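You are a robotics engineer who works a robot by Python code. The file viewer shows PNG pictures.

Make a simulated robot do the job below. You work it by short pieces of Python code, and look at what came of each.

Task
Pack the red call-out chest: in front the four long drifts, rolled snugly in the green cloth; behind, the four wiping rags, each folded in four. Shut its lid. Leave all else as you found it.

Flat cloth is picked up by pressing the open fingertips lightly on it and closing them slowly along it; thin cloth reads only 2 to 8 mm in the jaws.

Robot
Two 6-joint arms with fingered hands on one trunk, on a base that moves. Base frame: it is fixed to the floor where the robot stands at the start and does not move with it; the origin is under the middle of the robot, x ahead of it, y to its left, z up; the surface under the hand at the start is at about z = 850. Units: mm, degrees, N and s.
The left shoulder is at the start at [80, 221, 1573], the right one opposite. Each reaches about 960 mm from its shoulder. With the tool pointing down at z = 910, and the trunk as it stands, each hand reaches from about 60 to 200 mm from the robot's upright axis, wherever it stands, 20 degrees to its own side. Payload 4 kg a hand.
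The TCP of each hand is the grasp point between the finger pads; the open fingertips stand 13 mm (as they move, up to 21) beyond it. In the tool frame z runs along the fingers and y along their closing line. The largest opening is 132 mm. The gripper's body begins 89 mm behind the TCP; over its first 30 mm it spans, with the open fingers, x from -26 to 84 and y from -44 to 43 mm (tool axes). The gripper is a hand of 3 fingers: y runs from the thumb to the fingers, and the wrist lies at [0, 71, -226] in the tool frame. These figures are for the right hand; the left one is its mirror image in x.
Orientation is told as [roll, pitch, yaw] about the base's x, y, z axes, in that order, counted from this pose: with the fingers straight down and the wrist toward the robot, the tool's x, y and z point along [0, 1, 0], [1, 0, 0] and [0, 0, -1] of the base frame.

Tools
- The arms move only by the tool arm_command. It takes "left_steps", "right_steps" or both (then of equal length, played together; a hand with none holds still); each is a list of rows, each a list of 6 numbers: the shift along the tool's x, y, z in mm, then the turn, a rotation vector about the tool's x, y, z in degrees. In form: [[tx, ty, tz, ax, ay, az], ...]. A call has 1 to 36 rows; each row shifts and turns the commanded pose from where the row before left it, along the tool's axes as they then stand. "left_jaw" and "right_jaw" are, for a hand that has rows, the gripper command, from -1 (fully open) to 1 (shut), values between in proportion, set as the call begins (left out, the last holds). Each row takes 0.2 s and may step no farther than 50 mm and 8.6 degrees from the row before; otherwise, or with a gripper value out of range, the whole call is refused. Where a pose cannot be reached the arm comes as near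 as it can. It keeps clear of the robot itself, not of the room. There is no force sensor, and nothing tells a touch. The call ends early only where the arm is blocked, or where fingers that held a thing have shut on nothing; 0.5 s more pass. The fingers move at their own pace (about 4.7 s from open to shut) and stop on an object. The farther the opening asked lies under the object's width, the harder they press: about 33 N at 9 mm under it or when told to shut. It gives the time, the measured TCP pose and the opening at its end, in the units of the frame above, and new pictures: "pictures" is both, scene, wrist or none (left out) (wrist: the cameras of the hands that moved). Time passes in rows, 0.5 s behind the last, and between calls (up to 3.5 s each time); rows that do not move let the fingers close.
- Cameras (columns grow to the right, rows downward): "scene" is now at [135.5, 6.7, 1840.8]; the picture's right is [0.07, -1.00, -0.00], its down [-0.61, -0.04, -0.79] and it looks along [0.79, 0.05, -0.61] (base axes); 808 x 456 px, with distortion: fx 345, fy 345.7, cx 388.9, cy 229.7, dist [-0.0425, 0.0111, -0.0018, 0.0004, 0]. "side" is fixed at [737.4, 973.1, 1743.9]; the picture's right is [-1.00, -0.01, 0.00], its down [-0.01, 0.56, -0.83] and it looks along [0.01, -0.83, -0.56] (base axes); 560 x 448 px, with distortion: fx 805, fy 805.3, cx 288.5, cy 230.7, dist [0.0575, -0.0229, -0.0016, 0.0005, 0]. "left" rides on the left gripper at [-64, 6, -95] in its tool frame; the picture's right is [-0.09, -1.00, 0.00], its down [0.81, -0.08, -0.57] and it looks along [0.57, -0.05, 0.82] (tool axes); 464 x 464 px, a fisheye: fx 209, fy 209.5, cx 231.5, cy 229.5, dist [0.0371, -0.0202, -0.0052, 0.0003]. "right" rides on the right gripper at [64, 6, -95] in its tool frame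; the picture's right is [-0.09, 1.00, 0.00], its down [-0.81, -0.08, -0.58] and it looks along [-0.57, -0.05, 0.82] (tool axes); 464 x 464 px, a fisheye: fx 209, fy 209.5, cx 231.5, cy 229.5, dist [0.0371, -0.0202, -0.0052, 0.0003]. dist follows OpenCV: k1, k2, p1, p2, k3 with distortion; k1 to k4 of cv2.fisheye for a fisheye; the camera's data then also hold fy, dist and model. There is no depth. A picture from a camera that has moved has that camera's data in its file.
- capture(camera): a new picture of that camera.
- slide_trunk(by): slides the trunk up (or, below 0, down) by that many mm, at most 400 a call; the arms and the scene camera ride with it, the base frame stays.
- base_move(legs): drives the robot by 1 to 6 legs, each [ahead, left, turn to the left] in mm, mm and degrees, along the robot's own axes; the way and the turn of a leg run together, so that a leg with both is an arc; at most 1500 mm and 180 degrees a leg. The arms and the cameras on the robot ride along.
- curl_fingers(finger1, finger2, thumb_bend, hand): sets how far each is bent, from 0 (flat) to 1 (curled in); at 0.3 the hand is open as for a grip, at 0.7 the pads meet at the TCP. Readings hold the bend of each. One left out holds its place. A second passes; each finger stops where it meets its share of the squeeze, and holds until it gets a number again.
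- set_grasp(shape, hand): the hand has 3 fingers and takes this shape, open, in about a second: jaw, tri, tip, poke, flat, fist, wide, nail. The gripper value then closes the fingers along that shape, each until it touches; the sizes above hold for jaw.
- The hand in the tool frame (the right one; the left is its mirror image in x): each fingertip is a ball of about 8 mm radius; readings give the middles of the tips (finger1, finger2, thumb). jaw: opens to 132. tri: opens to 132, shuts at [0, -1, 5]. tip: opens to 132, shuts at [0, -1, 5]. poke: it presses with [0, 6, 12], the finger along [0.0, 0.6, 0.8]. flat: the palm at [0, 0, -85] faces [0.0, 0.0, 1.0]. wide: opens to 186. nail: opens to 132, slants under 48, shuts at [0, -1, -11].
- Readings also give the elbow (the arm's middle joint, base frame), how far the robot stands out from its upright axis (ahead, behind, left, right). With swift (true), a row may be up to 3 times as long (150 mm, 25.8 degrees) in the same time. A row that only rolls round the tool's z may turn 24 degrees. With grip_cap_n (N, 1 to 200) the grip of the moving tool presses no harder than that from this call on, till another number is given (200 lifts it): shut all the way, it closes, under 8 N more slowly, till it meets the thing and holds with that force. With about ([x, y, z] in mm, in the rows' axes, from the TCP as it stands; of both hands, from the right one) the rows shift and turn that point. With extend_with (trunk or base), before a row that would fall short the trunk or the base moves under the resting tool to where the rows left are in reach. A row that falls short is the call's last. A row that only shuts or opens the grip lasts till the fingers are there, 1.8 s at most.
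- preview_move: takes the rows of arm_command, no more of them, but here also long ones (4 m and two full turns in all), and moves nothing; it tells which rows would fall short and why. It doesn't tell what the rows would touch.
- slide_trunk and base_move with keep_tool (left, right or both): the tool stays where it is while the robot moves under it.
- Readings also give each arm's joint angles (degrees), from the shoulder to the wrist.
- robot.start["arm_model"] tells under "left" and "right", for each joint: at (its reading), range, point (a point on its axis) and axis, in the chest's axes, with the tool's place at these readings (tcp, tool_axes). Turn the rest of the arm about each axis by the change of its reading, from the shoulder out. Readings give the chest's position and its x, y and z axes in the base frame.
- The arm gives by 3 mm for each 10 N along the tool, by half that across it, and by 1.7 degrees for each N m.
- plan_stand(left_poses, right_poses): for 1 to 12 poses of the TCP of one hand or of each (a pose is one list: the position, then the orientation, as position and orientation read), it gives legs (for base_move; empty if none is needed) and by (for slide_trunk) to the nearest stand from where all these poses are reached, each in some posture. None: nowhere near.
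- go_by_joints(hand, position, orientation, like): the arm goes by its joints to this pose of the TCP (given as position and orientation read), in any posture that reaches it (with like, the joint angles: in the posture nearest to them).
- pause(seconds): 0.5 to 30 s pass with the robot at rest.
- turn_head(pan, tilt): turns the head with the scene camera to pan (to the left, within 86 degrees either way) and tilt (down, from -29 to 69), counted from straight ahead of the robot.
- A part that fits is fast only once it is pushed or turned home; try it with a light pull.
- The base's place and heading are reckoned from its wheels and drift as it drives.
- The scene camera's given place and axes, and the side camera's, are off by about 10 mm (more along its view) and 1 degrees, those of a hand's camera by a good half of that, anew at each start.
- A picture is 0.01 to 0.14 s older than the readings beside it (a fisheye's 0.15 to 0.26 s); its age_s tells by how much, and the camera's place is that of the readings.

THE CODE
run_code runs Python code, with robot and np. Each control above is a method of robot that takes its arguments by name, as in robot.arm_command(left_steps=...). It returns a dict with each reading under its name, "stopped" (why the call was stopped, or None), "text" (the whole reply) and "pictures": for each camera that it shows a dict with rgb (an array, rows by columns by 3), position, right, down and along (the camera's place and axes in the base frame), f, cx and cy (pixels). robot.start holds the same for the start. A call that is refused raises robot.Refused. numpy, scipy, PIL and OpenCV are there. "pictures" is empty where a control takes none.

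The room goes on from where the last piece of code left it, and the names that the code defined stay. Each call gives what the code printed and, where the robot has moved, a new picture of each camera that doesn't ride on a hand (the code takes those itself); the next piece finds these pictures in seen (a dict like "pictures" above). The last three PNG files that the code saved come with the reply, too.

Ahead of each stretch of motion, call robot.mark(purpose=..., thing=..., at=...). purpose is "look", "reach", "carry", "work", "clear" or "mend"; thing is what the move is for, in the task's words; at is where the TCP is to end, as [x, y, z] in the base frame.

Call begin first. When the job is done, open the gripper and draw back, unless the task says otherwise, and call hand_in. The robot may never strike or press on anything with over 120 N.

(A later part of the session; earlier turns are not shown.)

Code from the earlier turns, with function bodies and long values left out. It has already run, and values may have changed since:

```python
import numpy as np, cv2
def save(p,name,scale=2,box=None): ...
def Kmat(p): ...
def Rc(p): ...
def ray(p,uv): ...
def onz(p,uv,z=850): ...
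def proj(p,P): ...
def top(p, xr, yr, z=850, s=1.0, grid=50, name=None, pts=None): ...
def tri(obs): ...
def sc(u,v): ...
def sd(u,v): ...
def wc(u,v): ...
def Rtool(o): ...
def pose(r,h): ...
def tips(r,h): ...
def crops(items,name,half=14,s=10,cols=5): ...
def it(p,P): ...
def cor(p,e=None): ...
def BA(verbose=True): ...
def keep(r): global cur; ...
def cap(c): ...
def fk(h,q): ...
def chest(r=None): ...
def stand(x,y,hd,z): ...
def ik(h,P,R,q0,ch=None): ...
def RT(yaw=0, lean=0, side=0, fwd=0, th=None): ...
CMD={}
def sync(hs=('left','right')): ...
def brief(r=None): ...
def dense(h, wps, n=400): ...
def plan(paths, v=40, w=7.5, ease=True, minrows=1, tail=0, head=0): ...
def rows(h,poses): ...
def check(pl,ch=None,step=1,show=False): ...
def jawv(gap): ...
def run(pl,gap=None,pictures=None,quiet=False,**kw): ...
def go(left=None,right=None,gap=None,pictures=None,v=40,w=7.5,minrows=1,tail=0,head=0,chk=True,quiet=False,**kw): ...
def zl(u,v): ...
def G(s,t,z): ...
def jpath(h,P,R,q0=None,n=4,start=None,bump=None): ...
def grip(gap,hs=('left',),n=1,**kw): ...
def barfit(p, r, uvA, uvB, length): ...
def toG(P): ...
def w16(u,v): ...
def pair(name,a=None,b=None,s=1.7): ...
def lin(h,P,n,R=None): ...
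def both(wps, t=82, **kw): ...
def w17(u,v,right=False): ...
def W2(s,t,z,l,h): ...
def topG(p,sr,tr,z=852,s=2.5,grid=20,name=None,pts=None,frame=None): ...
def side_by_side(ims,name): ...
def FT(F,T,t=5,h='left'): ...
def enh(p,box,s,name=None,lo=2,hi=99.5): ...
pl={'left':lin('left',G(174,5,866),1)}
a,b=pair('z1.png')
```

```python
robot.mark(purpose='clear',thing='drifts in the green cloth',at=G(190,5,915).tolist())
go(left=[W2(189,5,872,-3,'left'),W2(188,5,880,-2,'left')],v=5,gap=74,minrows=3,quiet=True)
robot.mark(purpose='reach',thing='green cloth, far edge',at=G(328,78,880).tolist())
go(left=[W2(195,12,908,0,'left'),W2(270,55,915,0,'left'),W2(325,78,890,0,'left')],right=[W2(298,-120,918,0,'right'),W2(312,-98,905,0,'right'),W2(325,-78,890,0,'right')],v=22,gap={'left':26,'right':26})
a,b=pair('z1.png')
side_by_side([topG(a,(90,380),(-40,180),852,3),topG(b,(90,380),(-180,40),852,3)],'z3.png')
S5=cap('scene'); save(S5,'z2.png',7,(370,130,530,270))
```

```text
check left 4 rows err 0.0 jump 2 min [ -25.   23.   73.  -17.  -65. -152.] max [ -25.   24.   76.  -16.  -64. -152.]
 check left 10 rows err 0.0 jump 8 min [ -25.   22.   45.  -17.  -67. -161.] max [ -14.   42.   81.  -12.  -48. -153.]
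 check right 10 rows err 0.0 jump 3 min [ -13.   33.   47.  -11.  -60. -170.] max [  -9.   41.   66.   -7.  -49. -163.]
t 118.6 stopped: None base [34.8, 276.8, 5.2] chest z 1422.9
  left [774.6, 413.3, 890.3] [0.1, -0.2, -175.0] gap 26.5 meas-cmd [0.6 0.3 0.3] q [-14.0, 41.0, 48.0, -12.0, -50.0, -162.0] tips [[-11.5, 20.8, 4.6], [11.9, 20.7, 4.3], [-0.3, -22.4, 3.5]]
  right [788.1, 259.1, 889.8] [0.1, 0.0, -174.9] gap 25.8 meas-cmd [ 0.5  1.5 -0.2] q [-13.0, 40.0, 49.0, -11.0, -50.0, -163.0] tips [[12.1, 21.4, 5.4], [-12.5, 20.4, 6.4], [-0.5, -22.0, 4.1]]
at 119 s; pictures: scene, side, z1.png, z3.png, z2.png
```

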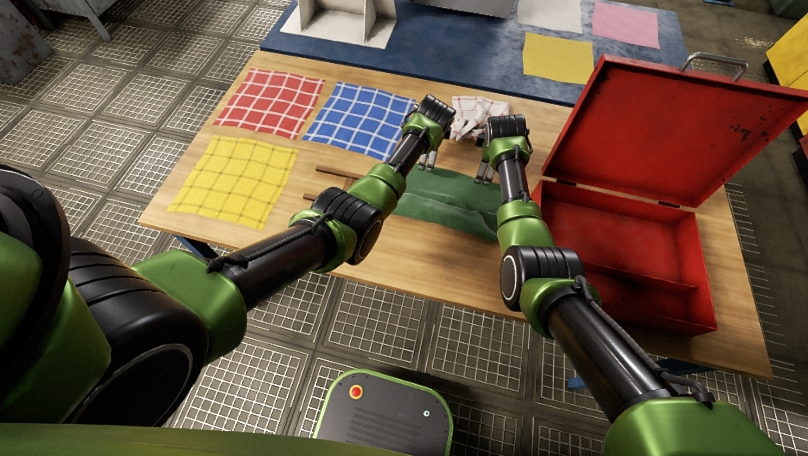

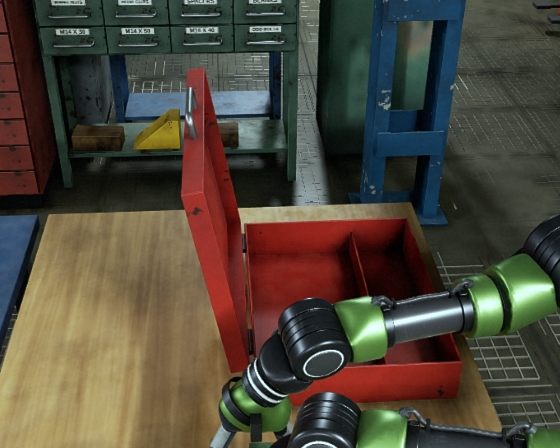

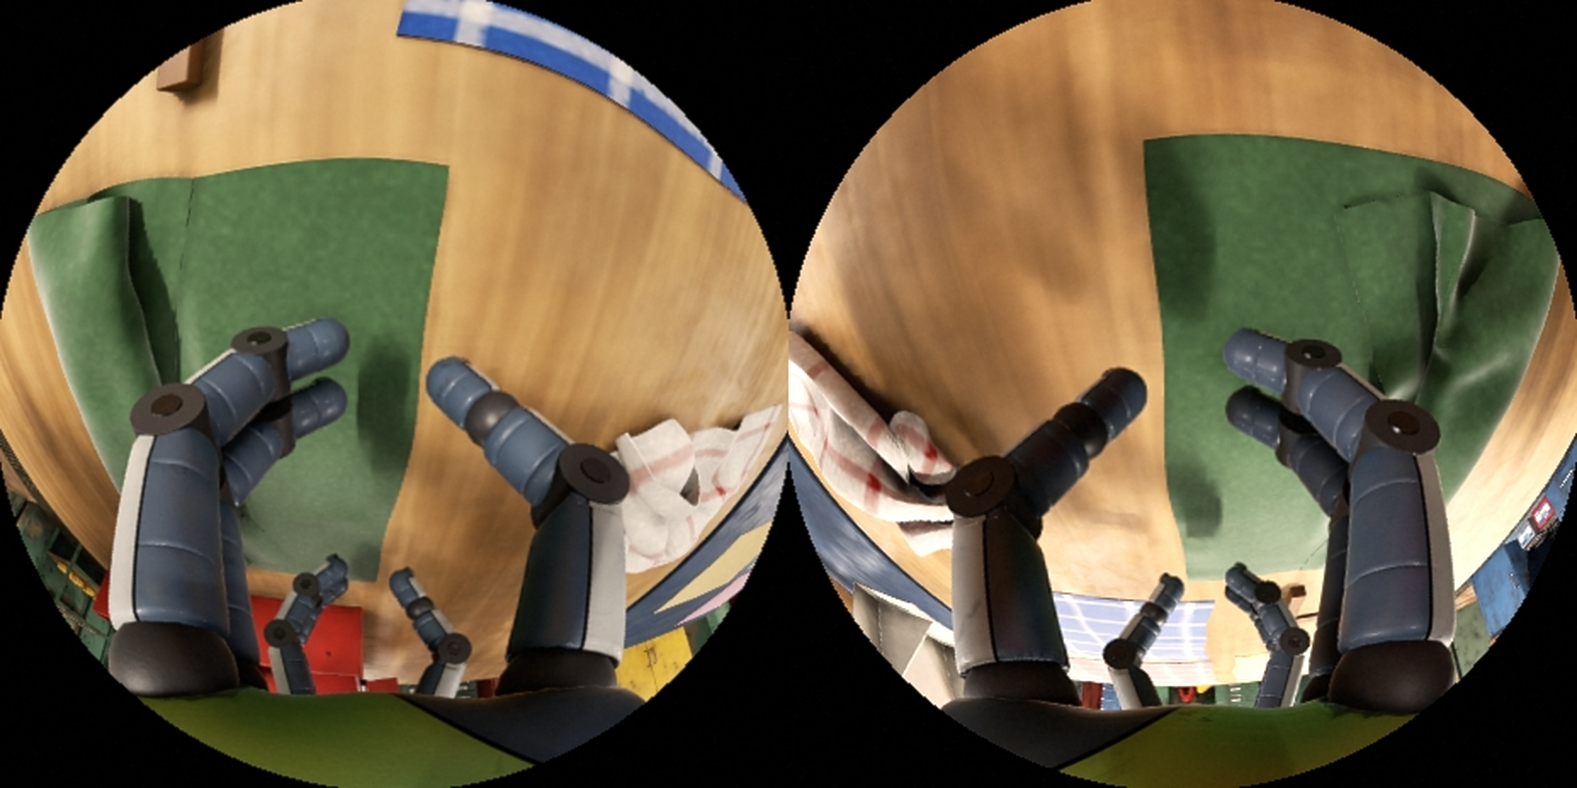

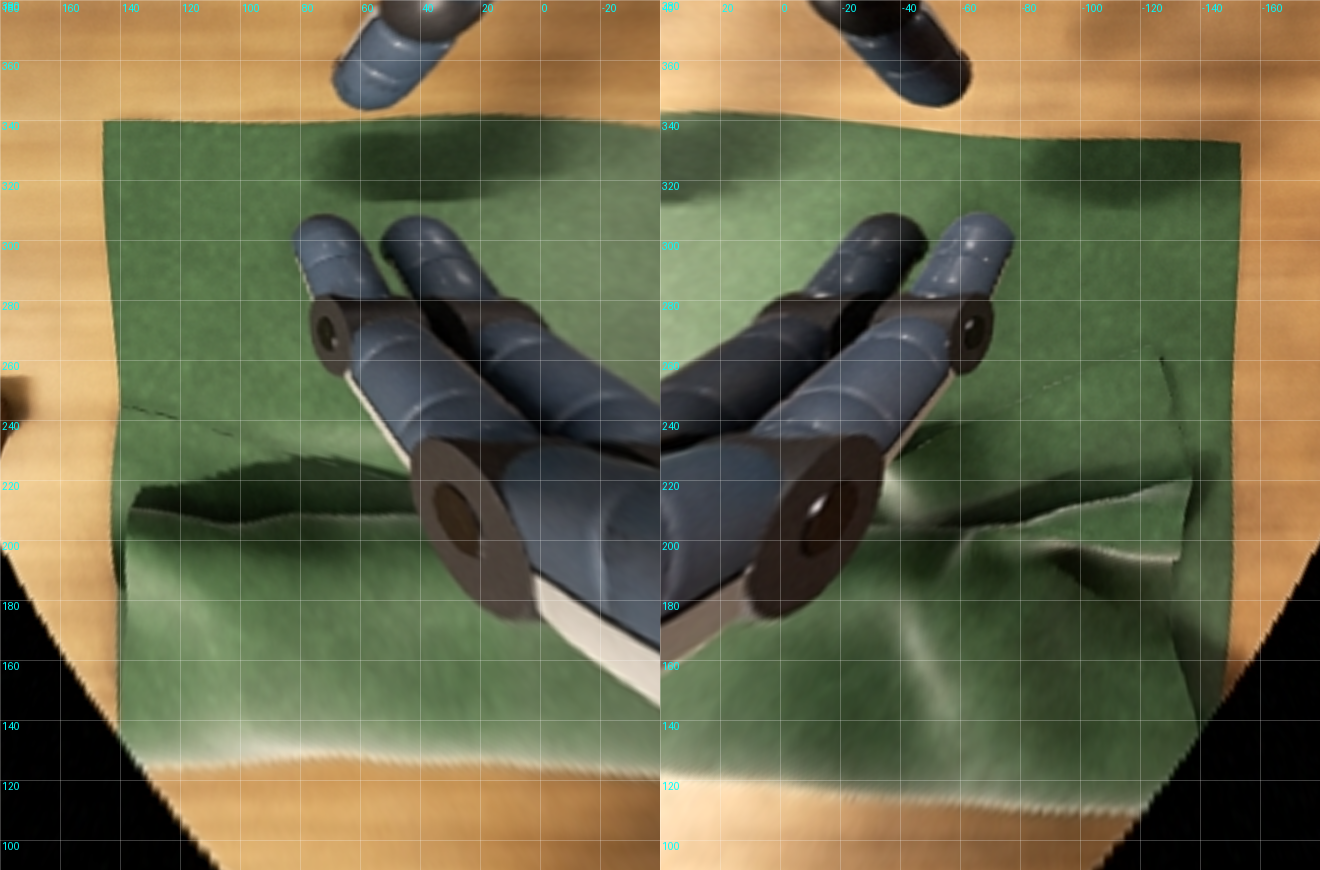

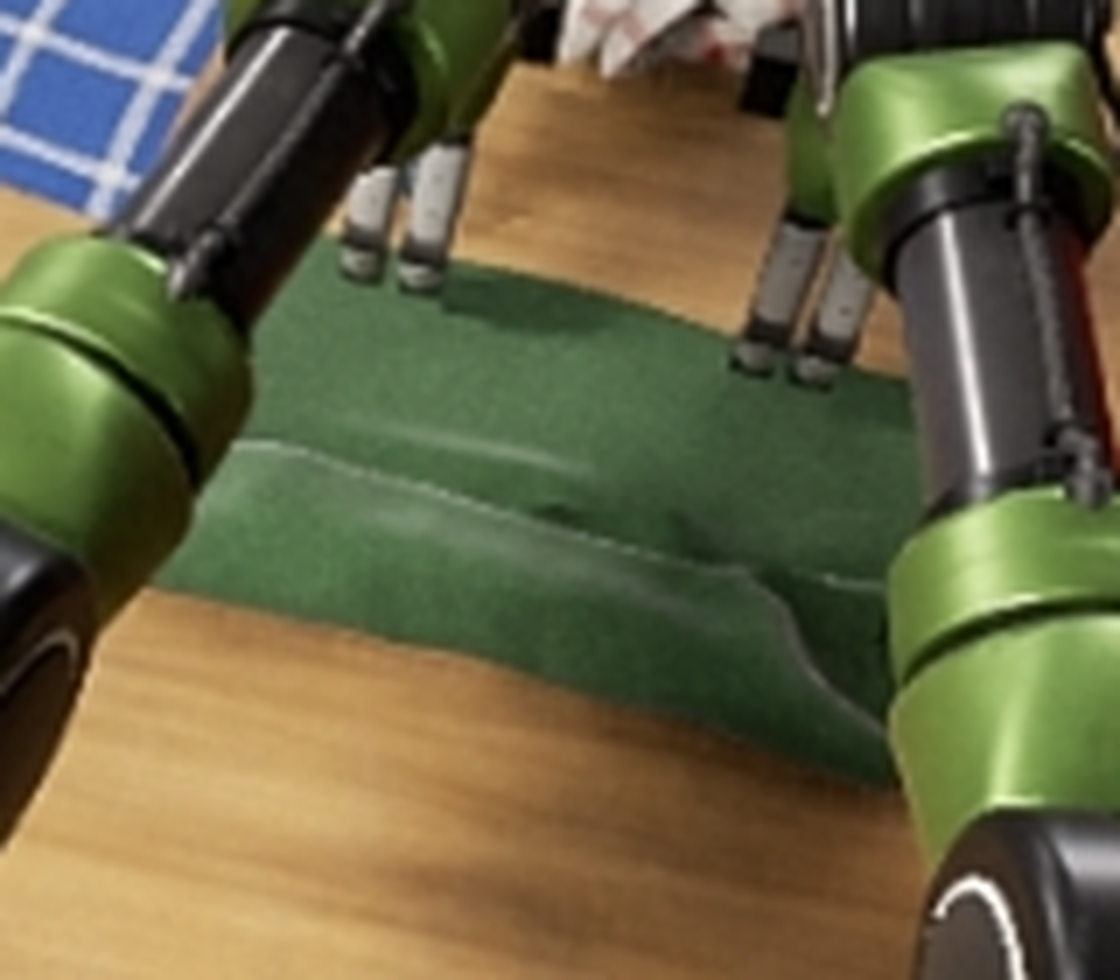

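```python
def s7(u,v): return np.array([(u+.5)/7-.5+370,(v+.5)/7-.5+130])
cs=cor(S5)
for z in (855,862,870,882):
    print(z,'rear(scene)',toG(onz(cs,[s7(250,610),s7(450,652),s7(750,755)],z)).round()[:,:2].tolist(),'front(scene)',toG(onz(cs,[s7(300,455),s7(550,530),s7(720,568)],z)).round()[:,:2].tolist())
print(toG(cs['position']),toG(cor(a)['position']))
enh(a,(0,80,160,320),5,'z1.png'); enh(b,(300,80,464,320),5,'z2.png')
```

```text
855 rear(scene) [[152.0, 98.0], [155.0, 20.0], [143.0, -97.0]] front(scene) [[227.0, 97.0], [220.0, -6.0], [222.0, -73.0]]
862 rear(scene) [[148.0, 97.0], [151.0, 20.0], [139.0, -96.0]] front(scene) [[222.0, 96.0], [215.0, -6.0], [217.0, -72.0]]
870 rear(scene) [[143.0, 97.0], [146.0, 20.0], [135.0, -95.0]] front(scene) [[217.0, 95.0], [210.0, -5.0], [211.0, -71.0]]
882 rear(scene) [[136.0, 96.0], [139.0, 21.0], [128.0, -93.0]] front(scene) [[208.0, 94.0], [202.0, -5.0], [203.0, -70.0]]
[-318.00692284   26.63471607 1650.30936548] [321.68324011 142.09191464 984.08757129]
at 119 s; pictures: z1.png, z2.png
```

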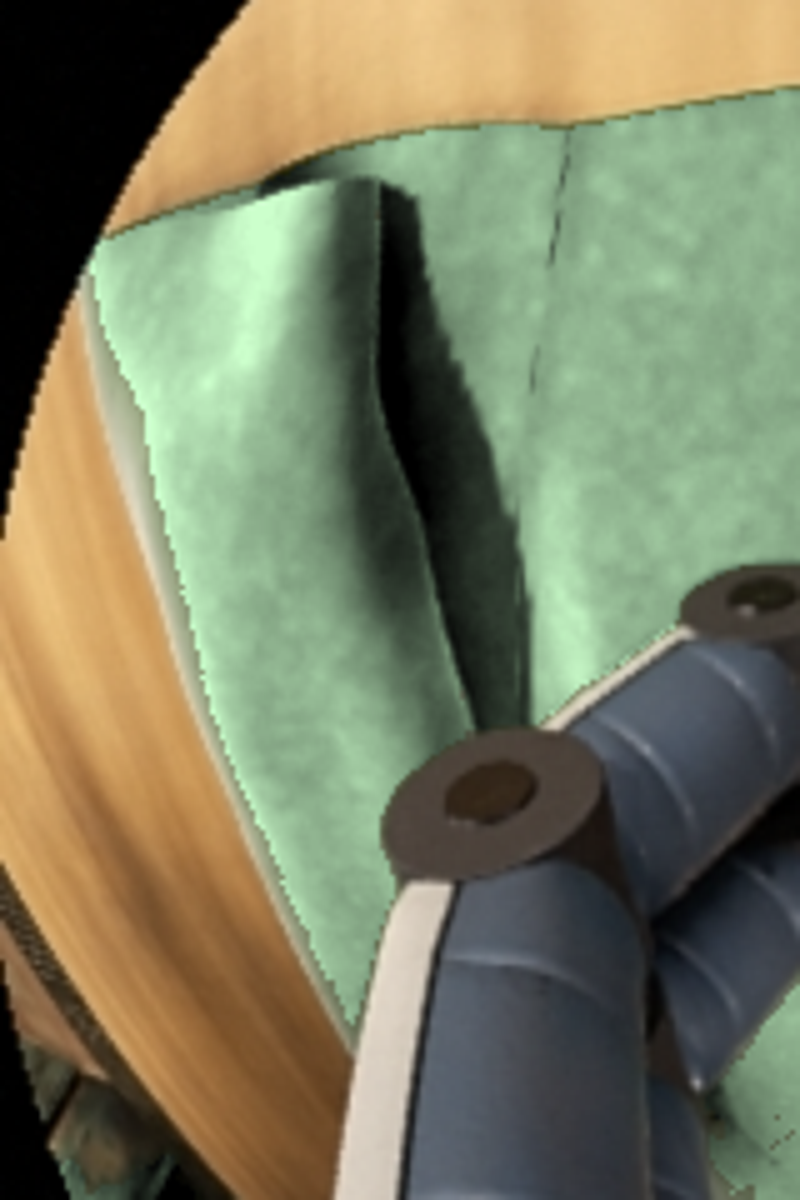

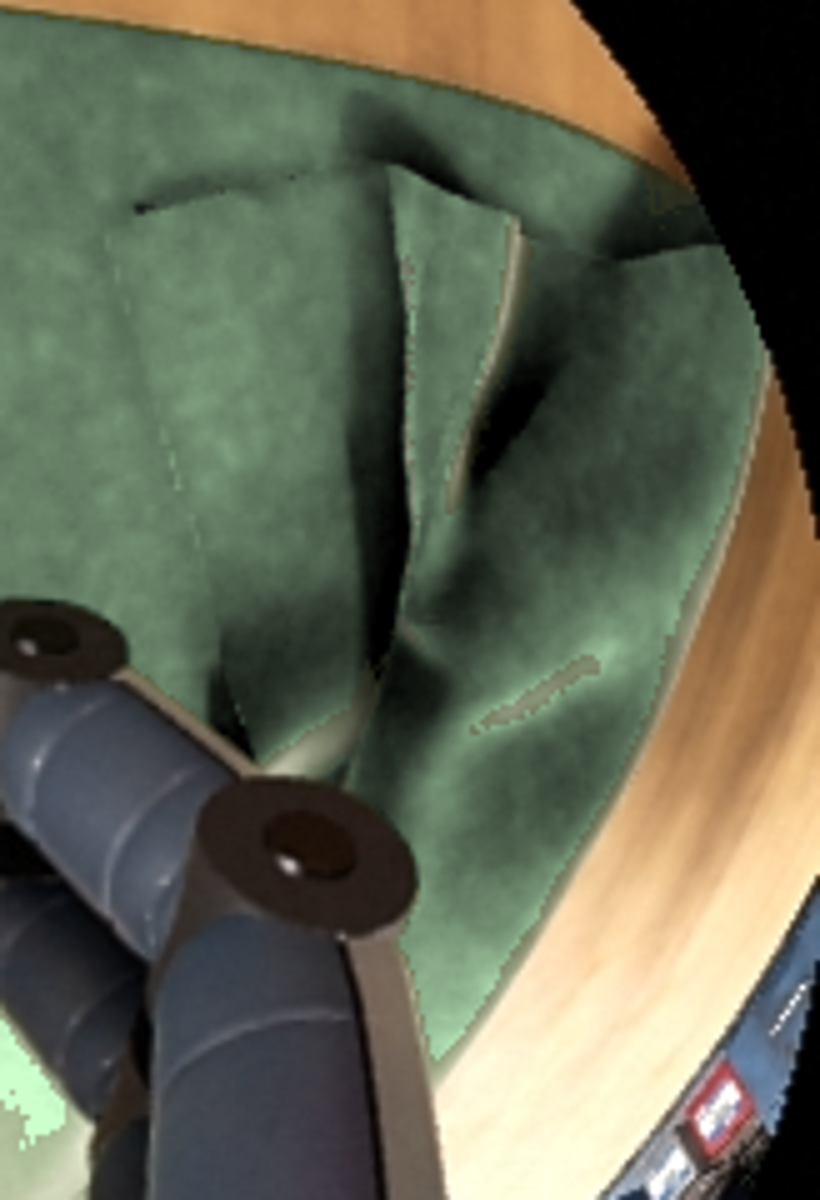

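```python
go(left=[W2(332,78,875,0,'left'),W2(332,78,863,0,'left')],right=[W2(327.5,-78,875,0,'right'),W2(327.5,-78,863,0,'right')],v=8)
robot.mark(purpose='work',thing='green cloth, far edge',at=G(313,78,862).tolist())
pl={'left':lin('left',G(313,78,862),7),'right':lin('right',G(308.5,-78,862),7)}
for h in pl: pl[h]+=[pl[h][-1]]
run(pl,gap=0,grip_cap_n=200)
a,b=pair('z1.png');
```

```text
check left 5 rows err 0.0 jump 5 min [ -14.   43.   32.  -14.  -47. -161.] max [ -14.   47.   43.  -12.  -40. -159.]
 check right 5 rows err 0.0 jump 3 min [ -13.   41.   38.  -12.  -49. -163.] max [ -13.   43.   46.  -11.  -43. -161.]
t 120.1 stopped: None base [34.8, 276.8, 5.2] chest z 1423.0
  left [782.0, 413.5, 864.5] [0.1, 0.0, -175.0] gap 26.5 meas-cmd [ 1.1 -0.1  1.5] q [-14.0, 45.0, 36.0, -13.0, -42.0, -159.0] tips [[-11.5, 20.8, 4.6], [11.9, 20.7, 4.3], [-0.3, -22.4, 3.5]]
  right [791.2, 259.7, 864.7] [0.0, 0.0, -174.9] gap 26.0 meas-cmd [1.1 1.9 1.7] q [-13.0, 42.0, 41.0, -12.0, -44.0, -162.0] tips [[12.1, 21.4, 5.4], [-11.2, 21.2, 5.0], [-0.5, -22.0, 4.1]]
t 122.2 stopped: None base [34.8, 276.8, 5.2] chest z 1422.8
  left [763.6, 411.7, 865.4] [0.0, 0.0, -175.1] gap 0.0 meas-cmd [ 1.6 -0.3  3.4] q [-14.0, 39.0, 46.0, -12.0, -47.0, -160.0] tips [[-12.3, 3.7, 6.7], [11.4, 2.1, 4.8], [1.2, -0.5, 3.7]]
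  right [771.8, 257.5, 861.7] [0.0, 0.0, -174.9] gap 0.0 meas-cmd [ 0.7  1.3 -0.3] q [-13.0, 37.0, 49.0, -12.0, -48.0, -162.0] tips [[11.9, -6.5, 1.2], [-12.1, -8.4, 1.0], [-0.3, 7.1, -2.2]]
at 124 s; pictures: scene, side, z1.png
```

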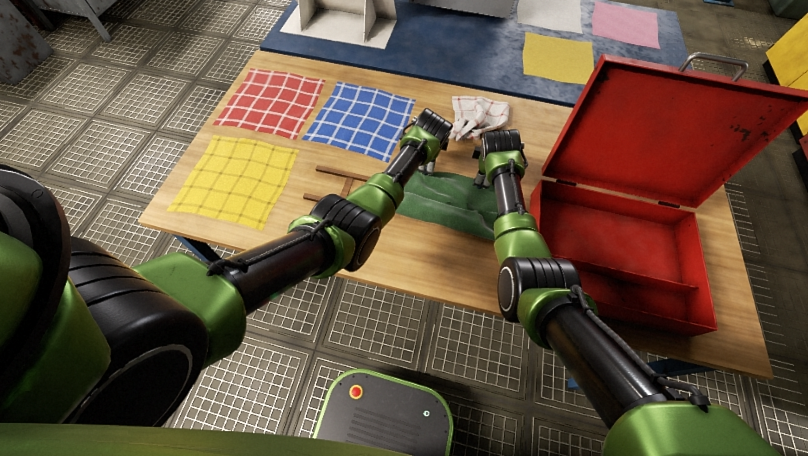

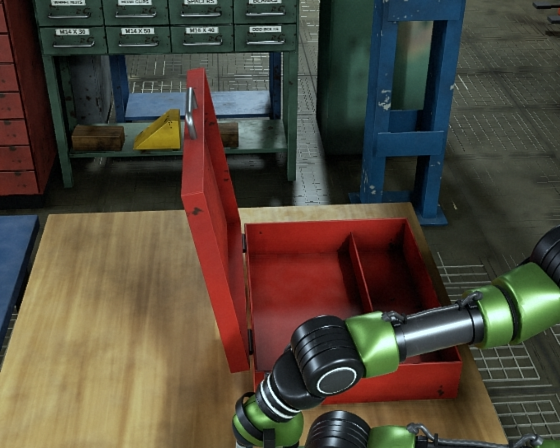

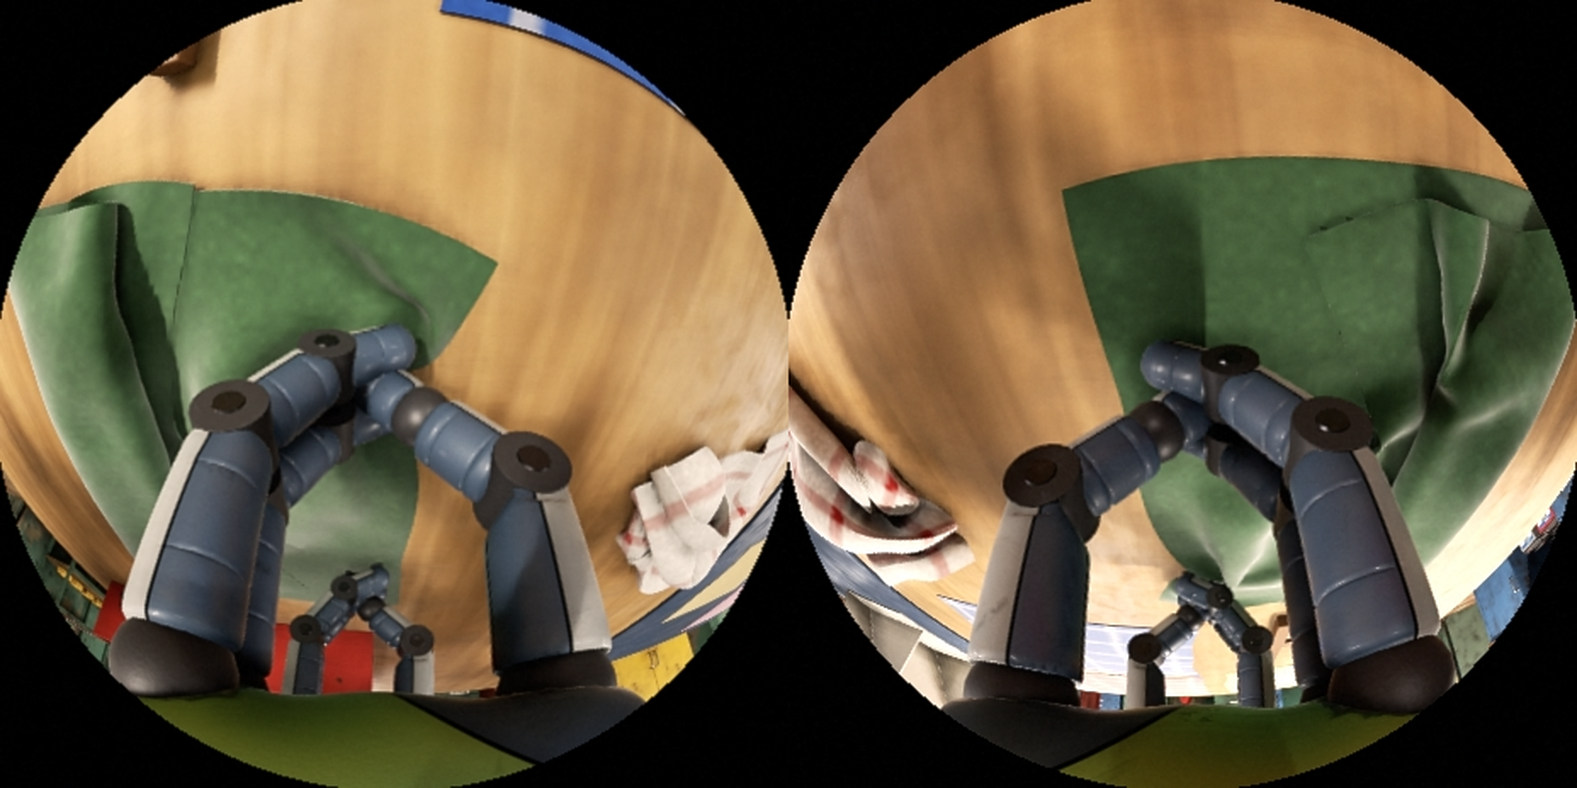

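```python
robot.mark(purpose='mend',thing='green cloth, far edge',at=G(295,-78,861).tolist())
go(right=[W2(308,-78,870,-0.7,'right'),W2(307,-78,871,-1,'right')],v=3,gap=32,minrows=6,quiet=True)
go(right=[W2(307,-78,862,-1,'right')],v=4); print(toG(tips(cur,'right')).round(1))
b0=cap('right')
pl={'right':lin('right',G(292,-78,861),8)}
for h in pl: pl[h]+=[pl[h][-1]]
run(pl,gap=0,grip_cap_n=200)
a,b=pair('z1.png'); save(b0,'z2.png',1.7)
```

```text
check right 6 rows err 0.0 jump 2 min [ -13.   38.   47.  -11.  -49. -163.] max [ -13.   38.   49.  -11.  -47. -162.]
 check right 4 rows err 0.0 jump 2 min [ -13.   38.   47.  -11.  -49. -163.] max [ -13.   39.   49.  -11.  -48. -162.]
t 127.5 stopped: None base [34.8, 276.8, 5.2] chest z 1423.0
  left [762.4, 412.1, 862.6] [0.1, -0.1, -175.1] gap 0.0 meas-cmd [0.4 0.1 0.6] q [-14.0, 39.0, 46.0, -12.0, -47.0, -160.0] tips [[-12.2, -7.8, -0.1], [11.9, -6.1, -0.1], [0.3, 10.9, -3.0]]
  right [771.5, 257.7, 864.8] [0.0, -0.8, -174.9] gap 31.4 meas-cmd [1.9 1.6 2.8] q [-13.0, 38.0, 49.0, -11.0, -49.0, -162.0] tips [[11.6, 24.6, 5.7], [-12.3, 24.3, 5.9], [0.4, -25.7, 3.6]]
[[284.3 -88.2 859.4]
 [284.6 -64.3 859.2]
 [334.7 -76.9 860.8]]
t 130.1 stopped: None base [34.8, 276.8, 5.1] chest z 1422.8
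  left [762.8, 412.1, 862.6] [0.1, -0.1, -175.1] gap 0.0 meas-cmd [0.8 0.1 0.6] q [-14.0, 39.0, 46.0, -12.0, -47.0, -160.0] tips [[-12.2, -7.8, -0.1], [11.9, -6.1, -0.1], [0.3, 10.9, -3.0]]
  right [755.4, 255.9, 860.6] [-0.1, -1.1, -174.9] gap 0.0 meas-cmd [ 0.7  1.2 -0.4] q [-13.0, 34.0, 55.0, -11.0, -51.0, -163.0] tips [[10.9, -7.7, -0.4], [-11.6, -8.2, 0.4], [-0.3, 7.4, -2.5]]
at 131 s; pictures: scene, side, z1.png, z2.png
```

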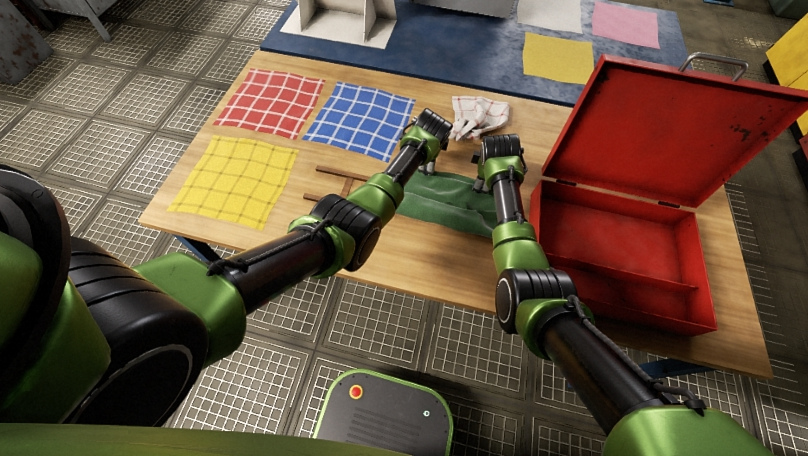

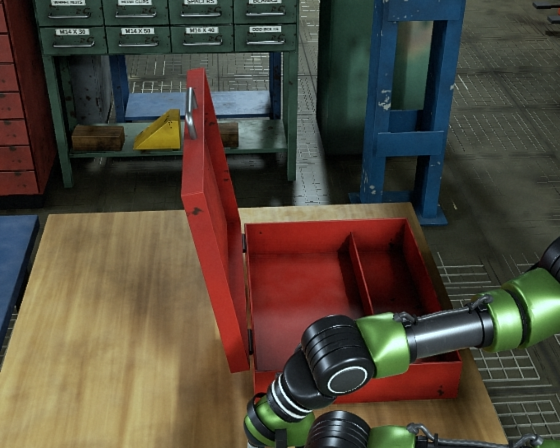

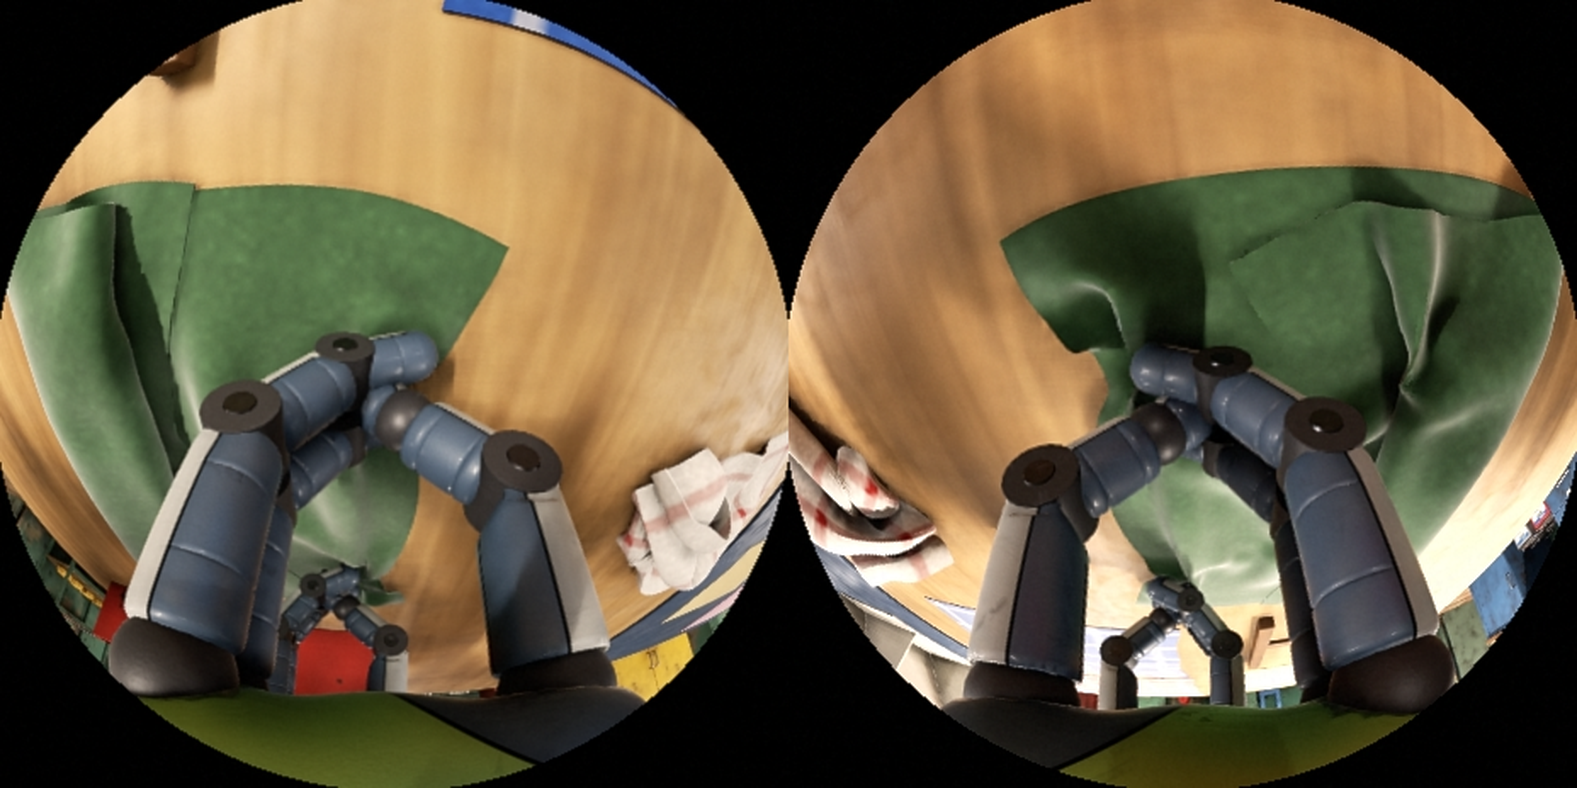

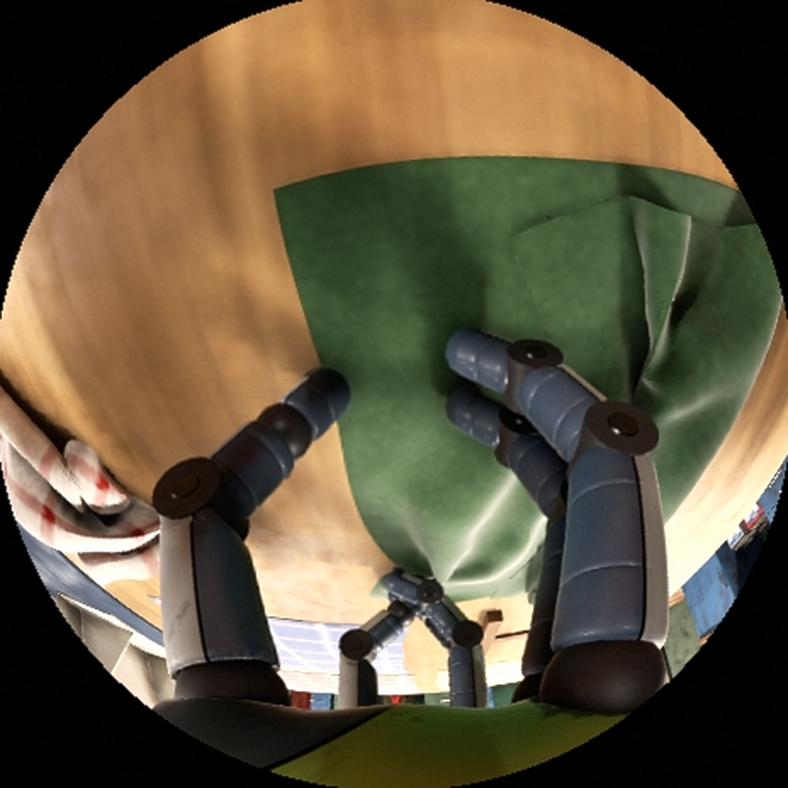

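```python
go(left=[W2(310,78,872,0,'left'),W2(300,78,885,0,'left')],right=[W2(293,-78,872,-0.5,'right'),W2(296,-78,885,0,'right')],v=4,gap=38,minrows=7)
a,b=pair('z1.png')
side_by_side([topG(a,(120,380),(-40,180),852,3),topG(b,(120,380),(-180,40),852,3)],'z3.png')
```

```text
check left 8 rows err 0.0 jump 2 min [ -15.   36.   44.  -13.  -52. -161.] max [ -14.   40.   54.  -12.  -46. -160.]
 check right 8 rows err 0.0 jump 1 min [ -13.   34.   53.  -11.  -53. -163.] max [ -13.   35.   58.  -11.  -51. -163.]
t 135.4 stopped: None base [34.8, 276.8, 5.2] chest z 1422.9
  left [749.2, 410.6, 885.2] [0.1, -0.1, -175.1] gap 36.7 meas-cmd [ 0.1 -0.2  0.2] q [-15.0, 35.0, 57.0, -12.0, -53.0, -162.0] tips [[-11.6, 27.0, 6.0], [11.8, 26.9, 6.5], [0.5, -28.6, 4.1]]
  right [759.4, 256.6, 884.8] [0.2, -0.1, -174.9] gap 37.5 meas-cmd [ 0.7  1.5 -0.2] q [-14.0, 34.0, 59.0, -11.0, -54.0, -163.0] tips [[11.7, 26.6, 5.2], [-11.9, 26.7, 5.2], [0.1, -27.8, 4.3]]
at 135 s; pictures: scene, side, z1.png, z3.png
```

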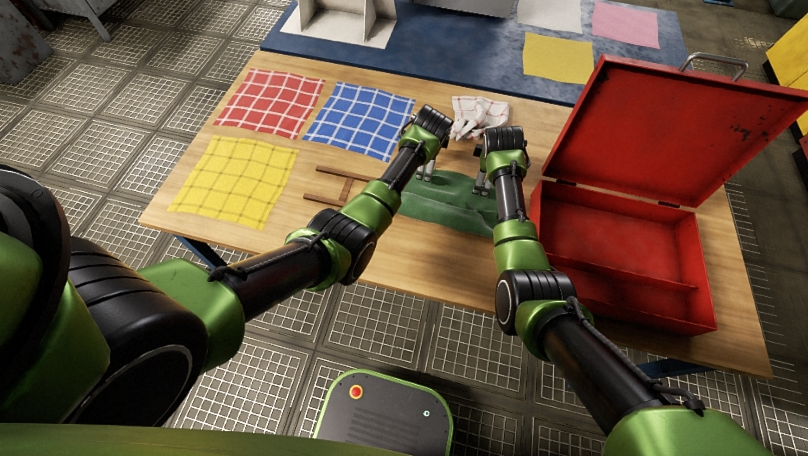

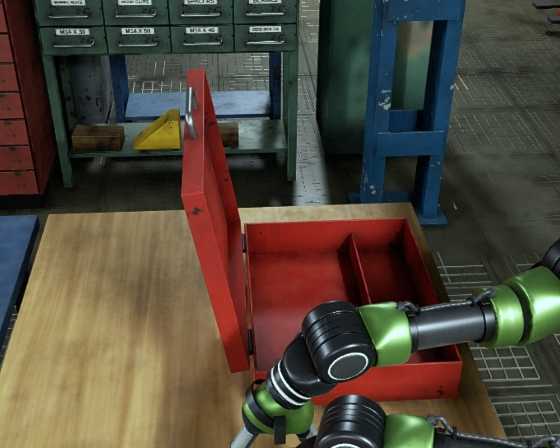

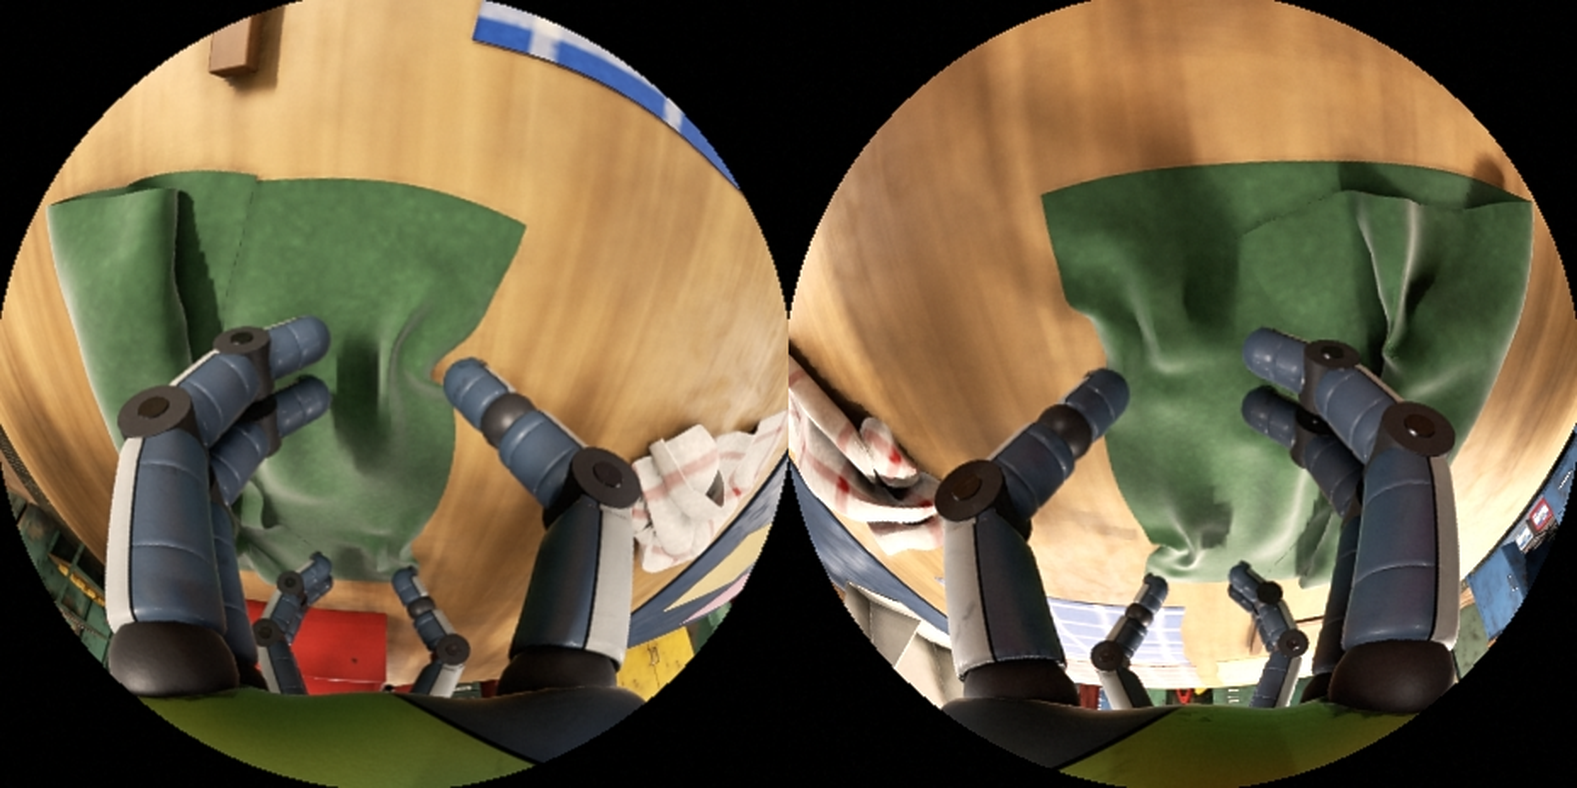

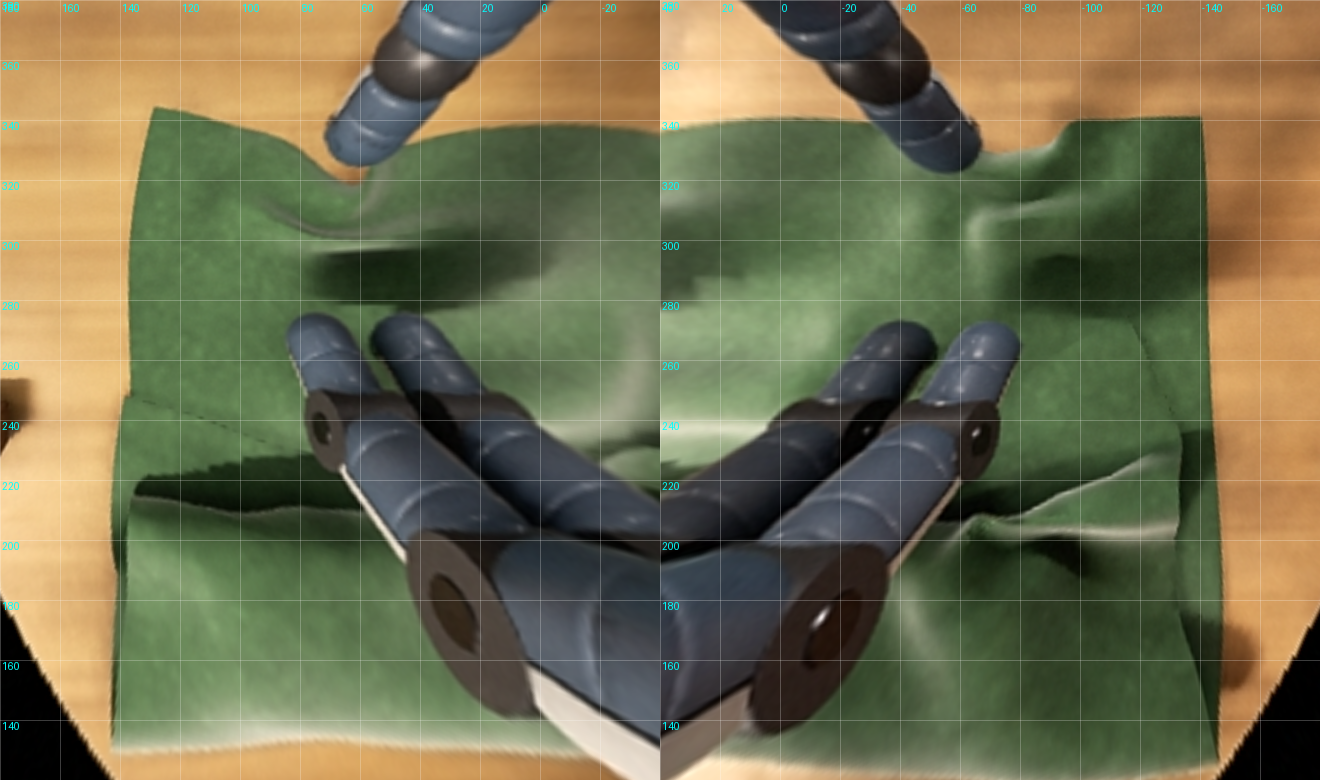

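```python
robot.mark(purpose='mend',thing='green cloth, far edge',at=G(303,98,861).tolist())
go(left=[W2(302,98,874,0,'left'),W2(302,98,861,0,'left')],right=[W2(306,-98,874,-0.3,'right'),W2(306,-98,861,-0.3,'right')],v=10)
print(toG(tips(cur,'left')).round(1),toG(tips(cur,'right')).round(1))
pl={'left':lin('left',G(306,98,860.5),9),'right':lin('right',G(308,-98,860.5),9)}
run(pl,gap=0,grip_cap_n=15)
a0,b0=pair('z1.png');
```

```text
check left 5 rows err 0.0 jump 2 min [ -14.   36.   50.  -11.  -52. -163.] max [ -13.   36.   55.  -11.  -48. -162.]
 check right 5 rows err 0.0 jump 2 min [ -13.   35.   50.  -10.  -53. -165.] max [ -11.   37.   57.   -9.  -48. -164.]
t 136.9 stopped: None base [34.8, 276.8, 5.2] chest z 1423.1
  left [750.1, 431.0, 864.8] [0.1, 0.1, -175.0] gap 37.2 meas-cmd [0.8 0.1 3.8] q [-13.0, 36.0, 52.0, -11.0, -49.0, -163.0] tips [[-11.6, 27.0, 6.0], [13.0, 27.2, 5.1], [0.5, -28.6, 4.1]]
  right [772.0, 237.8, 864.6] [0.1, 0.0, -174.9] gap 37.9 meas-cmd [1.6 1.8 3.6] q [-11.0, 36.0, 52.0, -10.0, -49.0, -165.0] tips [[11.7, 26.6, 5.2], [-11.9, 26.7, 5.2], [0.1, -27.8, 4.3]]
[[275.8 109.6 858.7]
 [275.6  85.  859.7]
 [331.4  97.5 860.8]] [[ 281.2 -108.1  859.4]
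 [ 281.   -84.5  859.4]
 [ 335.6  -96.4  860.3]]
t 141.4 stopped: None base [34.8, 276.8, 5.2] chest z 1423.0
  left [752.8, 430.6, 865.6] [0.0, 0.0, -175.0] gap 0.0 meas-cmd [-0.5 -0.7  5.1] q [-13.0, 37.0, 50.0, -11.0, -48.0, -163.0] tips [[-11.8, 6.4, 6.1], [12.8, 6.2, 6.1], [-0.4, -6.6, 5.1]]
  right [772.5, 237.9, 865.5] [0.3, 0.1, -174.9] gap 0.0 meas-cmd [0.1 1.7 5. ] q [-11.0, 36.0, 51.0, -10.0, -48.0, -165.0] tips [[12.1, 7.3, 5.3], [-12.2, 6.0, 4.7], [0.9, -5.4, 5.6]]
at 141 s; pictures: scene, side, z1.png
```

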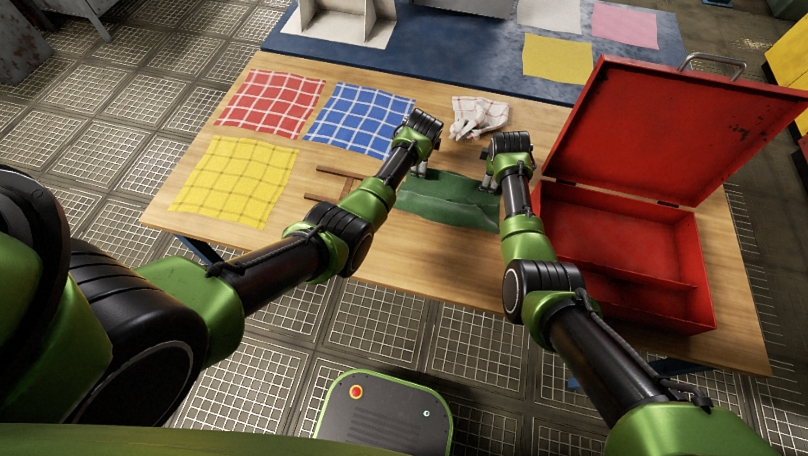

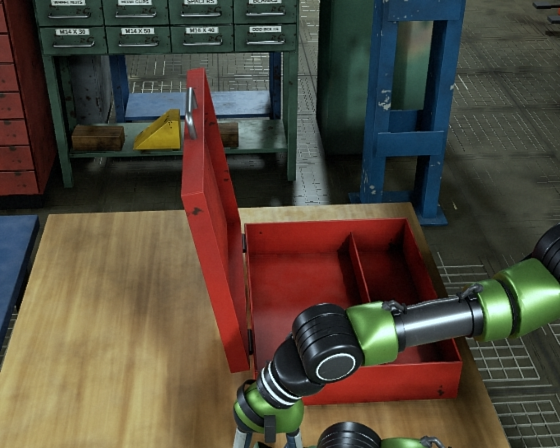

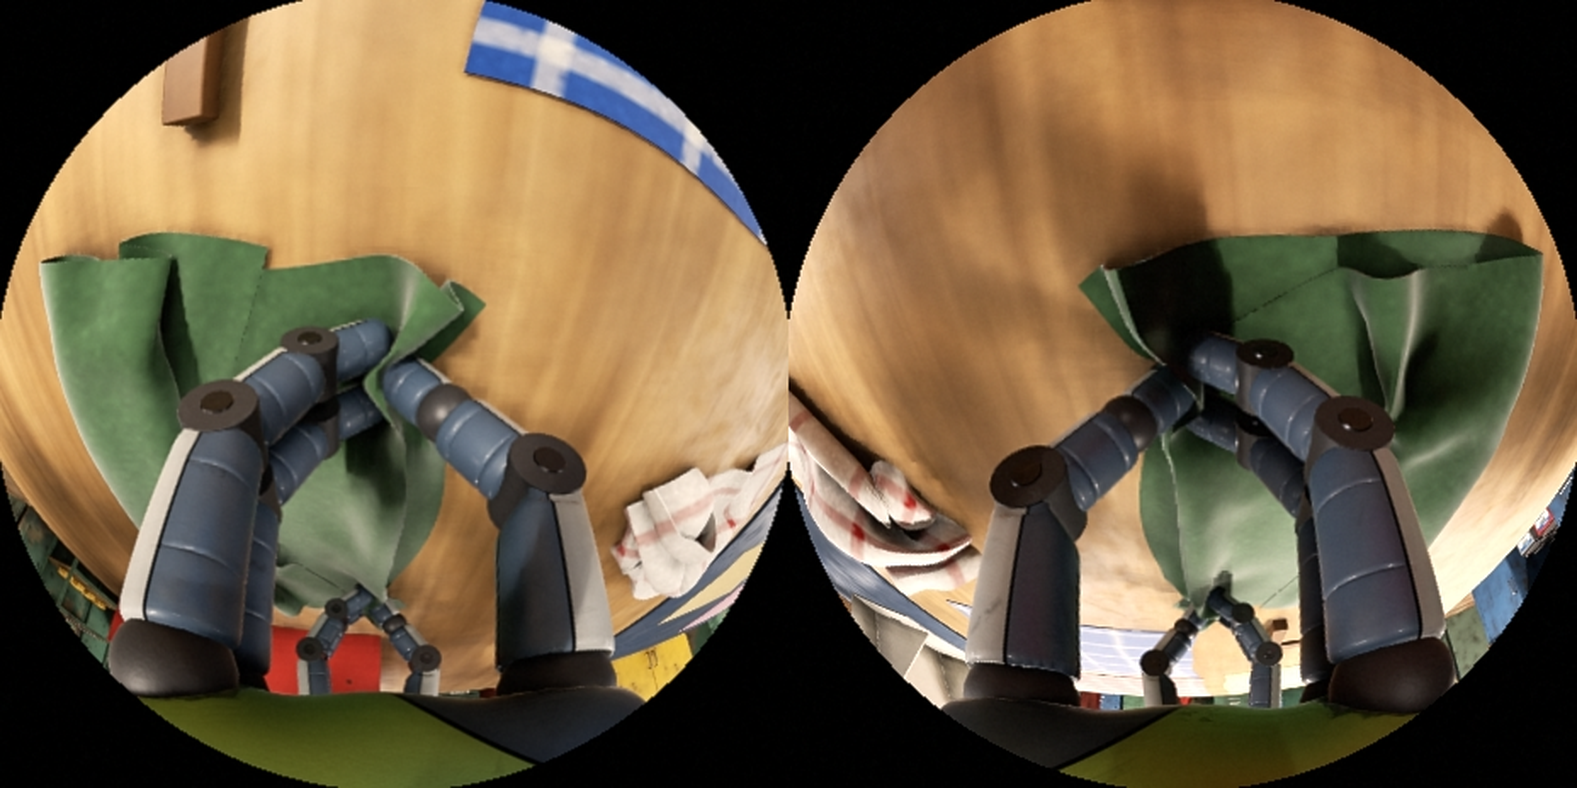

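```python
robot.mark(purpose='work',thing='green cloth',at=G(258,98,950).tolist())
both([(304,880,0),(290,906,0),(273,922,0),(260,948,0)],t=98,v=12)
a,b=pair('z1.png');
S5=cap('scene'); save(S5,'z2.png',7,(370,130,530,270))
```

```text
check left 10 rows err 0.0 jump 4 min [ -14.   29.   48.  -11.  -67. -166.] max [ -13.   38.   77.   -9.  -47. -163.]
 check right 10 rows err 0.0 jump 4 min [ -12.   28.   49.  -10.  -67. -167.] max [ -11.   38.   78.   -8.  -48. -165.]
t 143.9 stopped: None base [34.8, 276.8, 5.2] chest z 1422.9
  left [706.9, 427.8, 947.7] [0.1, -0.2, -175.1] gap 0.0 meas-cmd [-0.6  0.5 -0.3] q [-14.0, 28.0, 79.0, -9.0, -68.0, -166.0] tips [[-11.8, 6.4, 6.1], [12.2, 5.0, 5.8], [-0.4, -6.6, 5.1]]
  right [725.1, 233.3, 947.0] [0.1, -0.1, -174.9] gap 0.0 meas-cmd [ 0.5  1.3 -1. ] q [-12.0, 28.0, 80.0, -9.0, -68.0, -167.0] tips [[12.1, 7.3, 5.3], [-12.2, 6.0, 4.7], [0.9, -5.4, 5.6]]
at 144 s; pictures: scene, side, z1.png, z2.png
```

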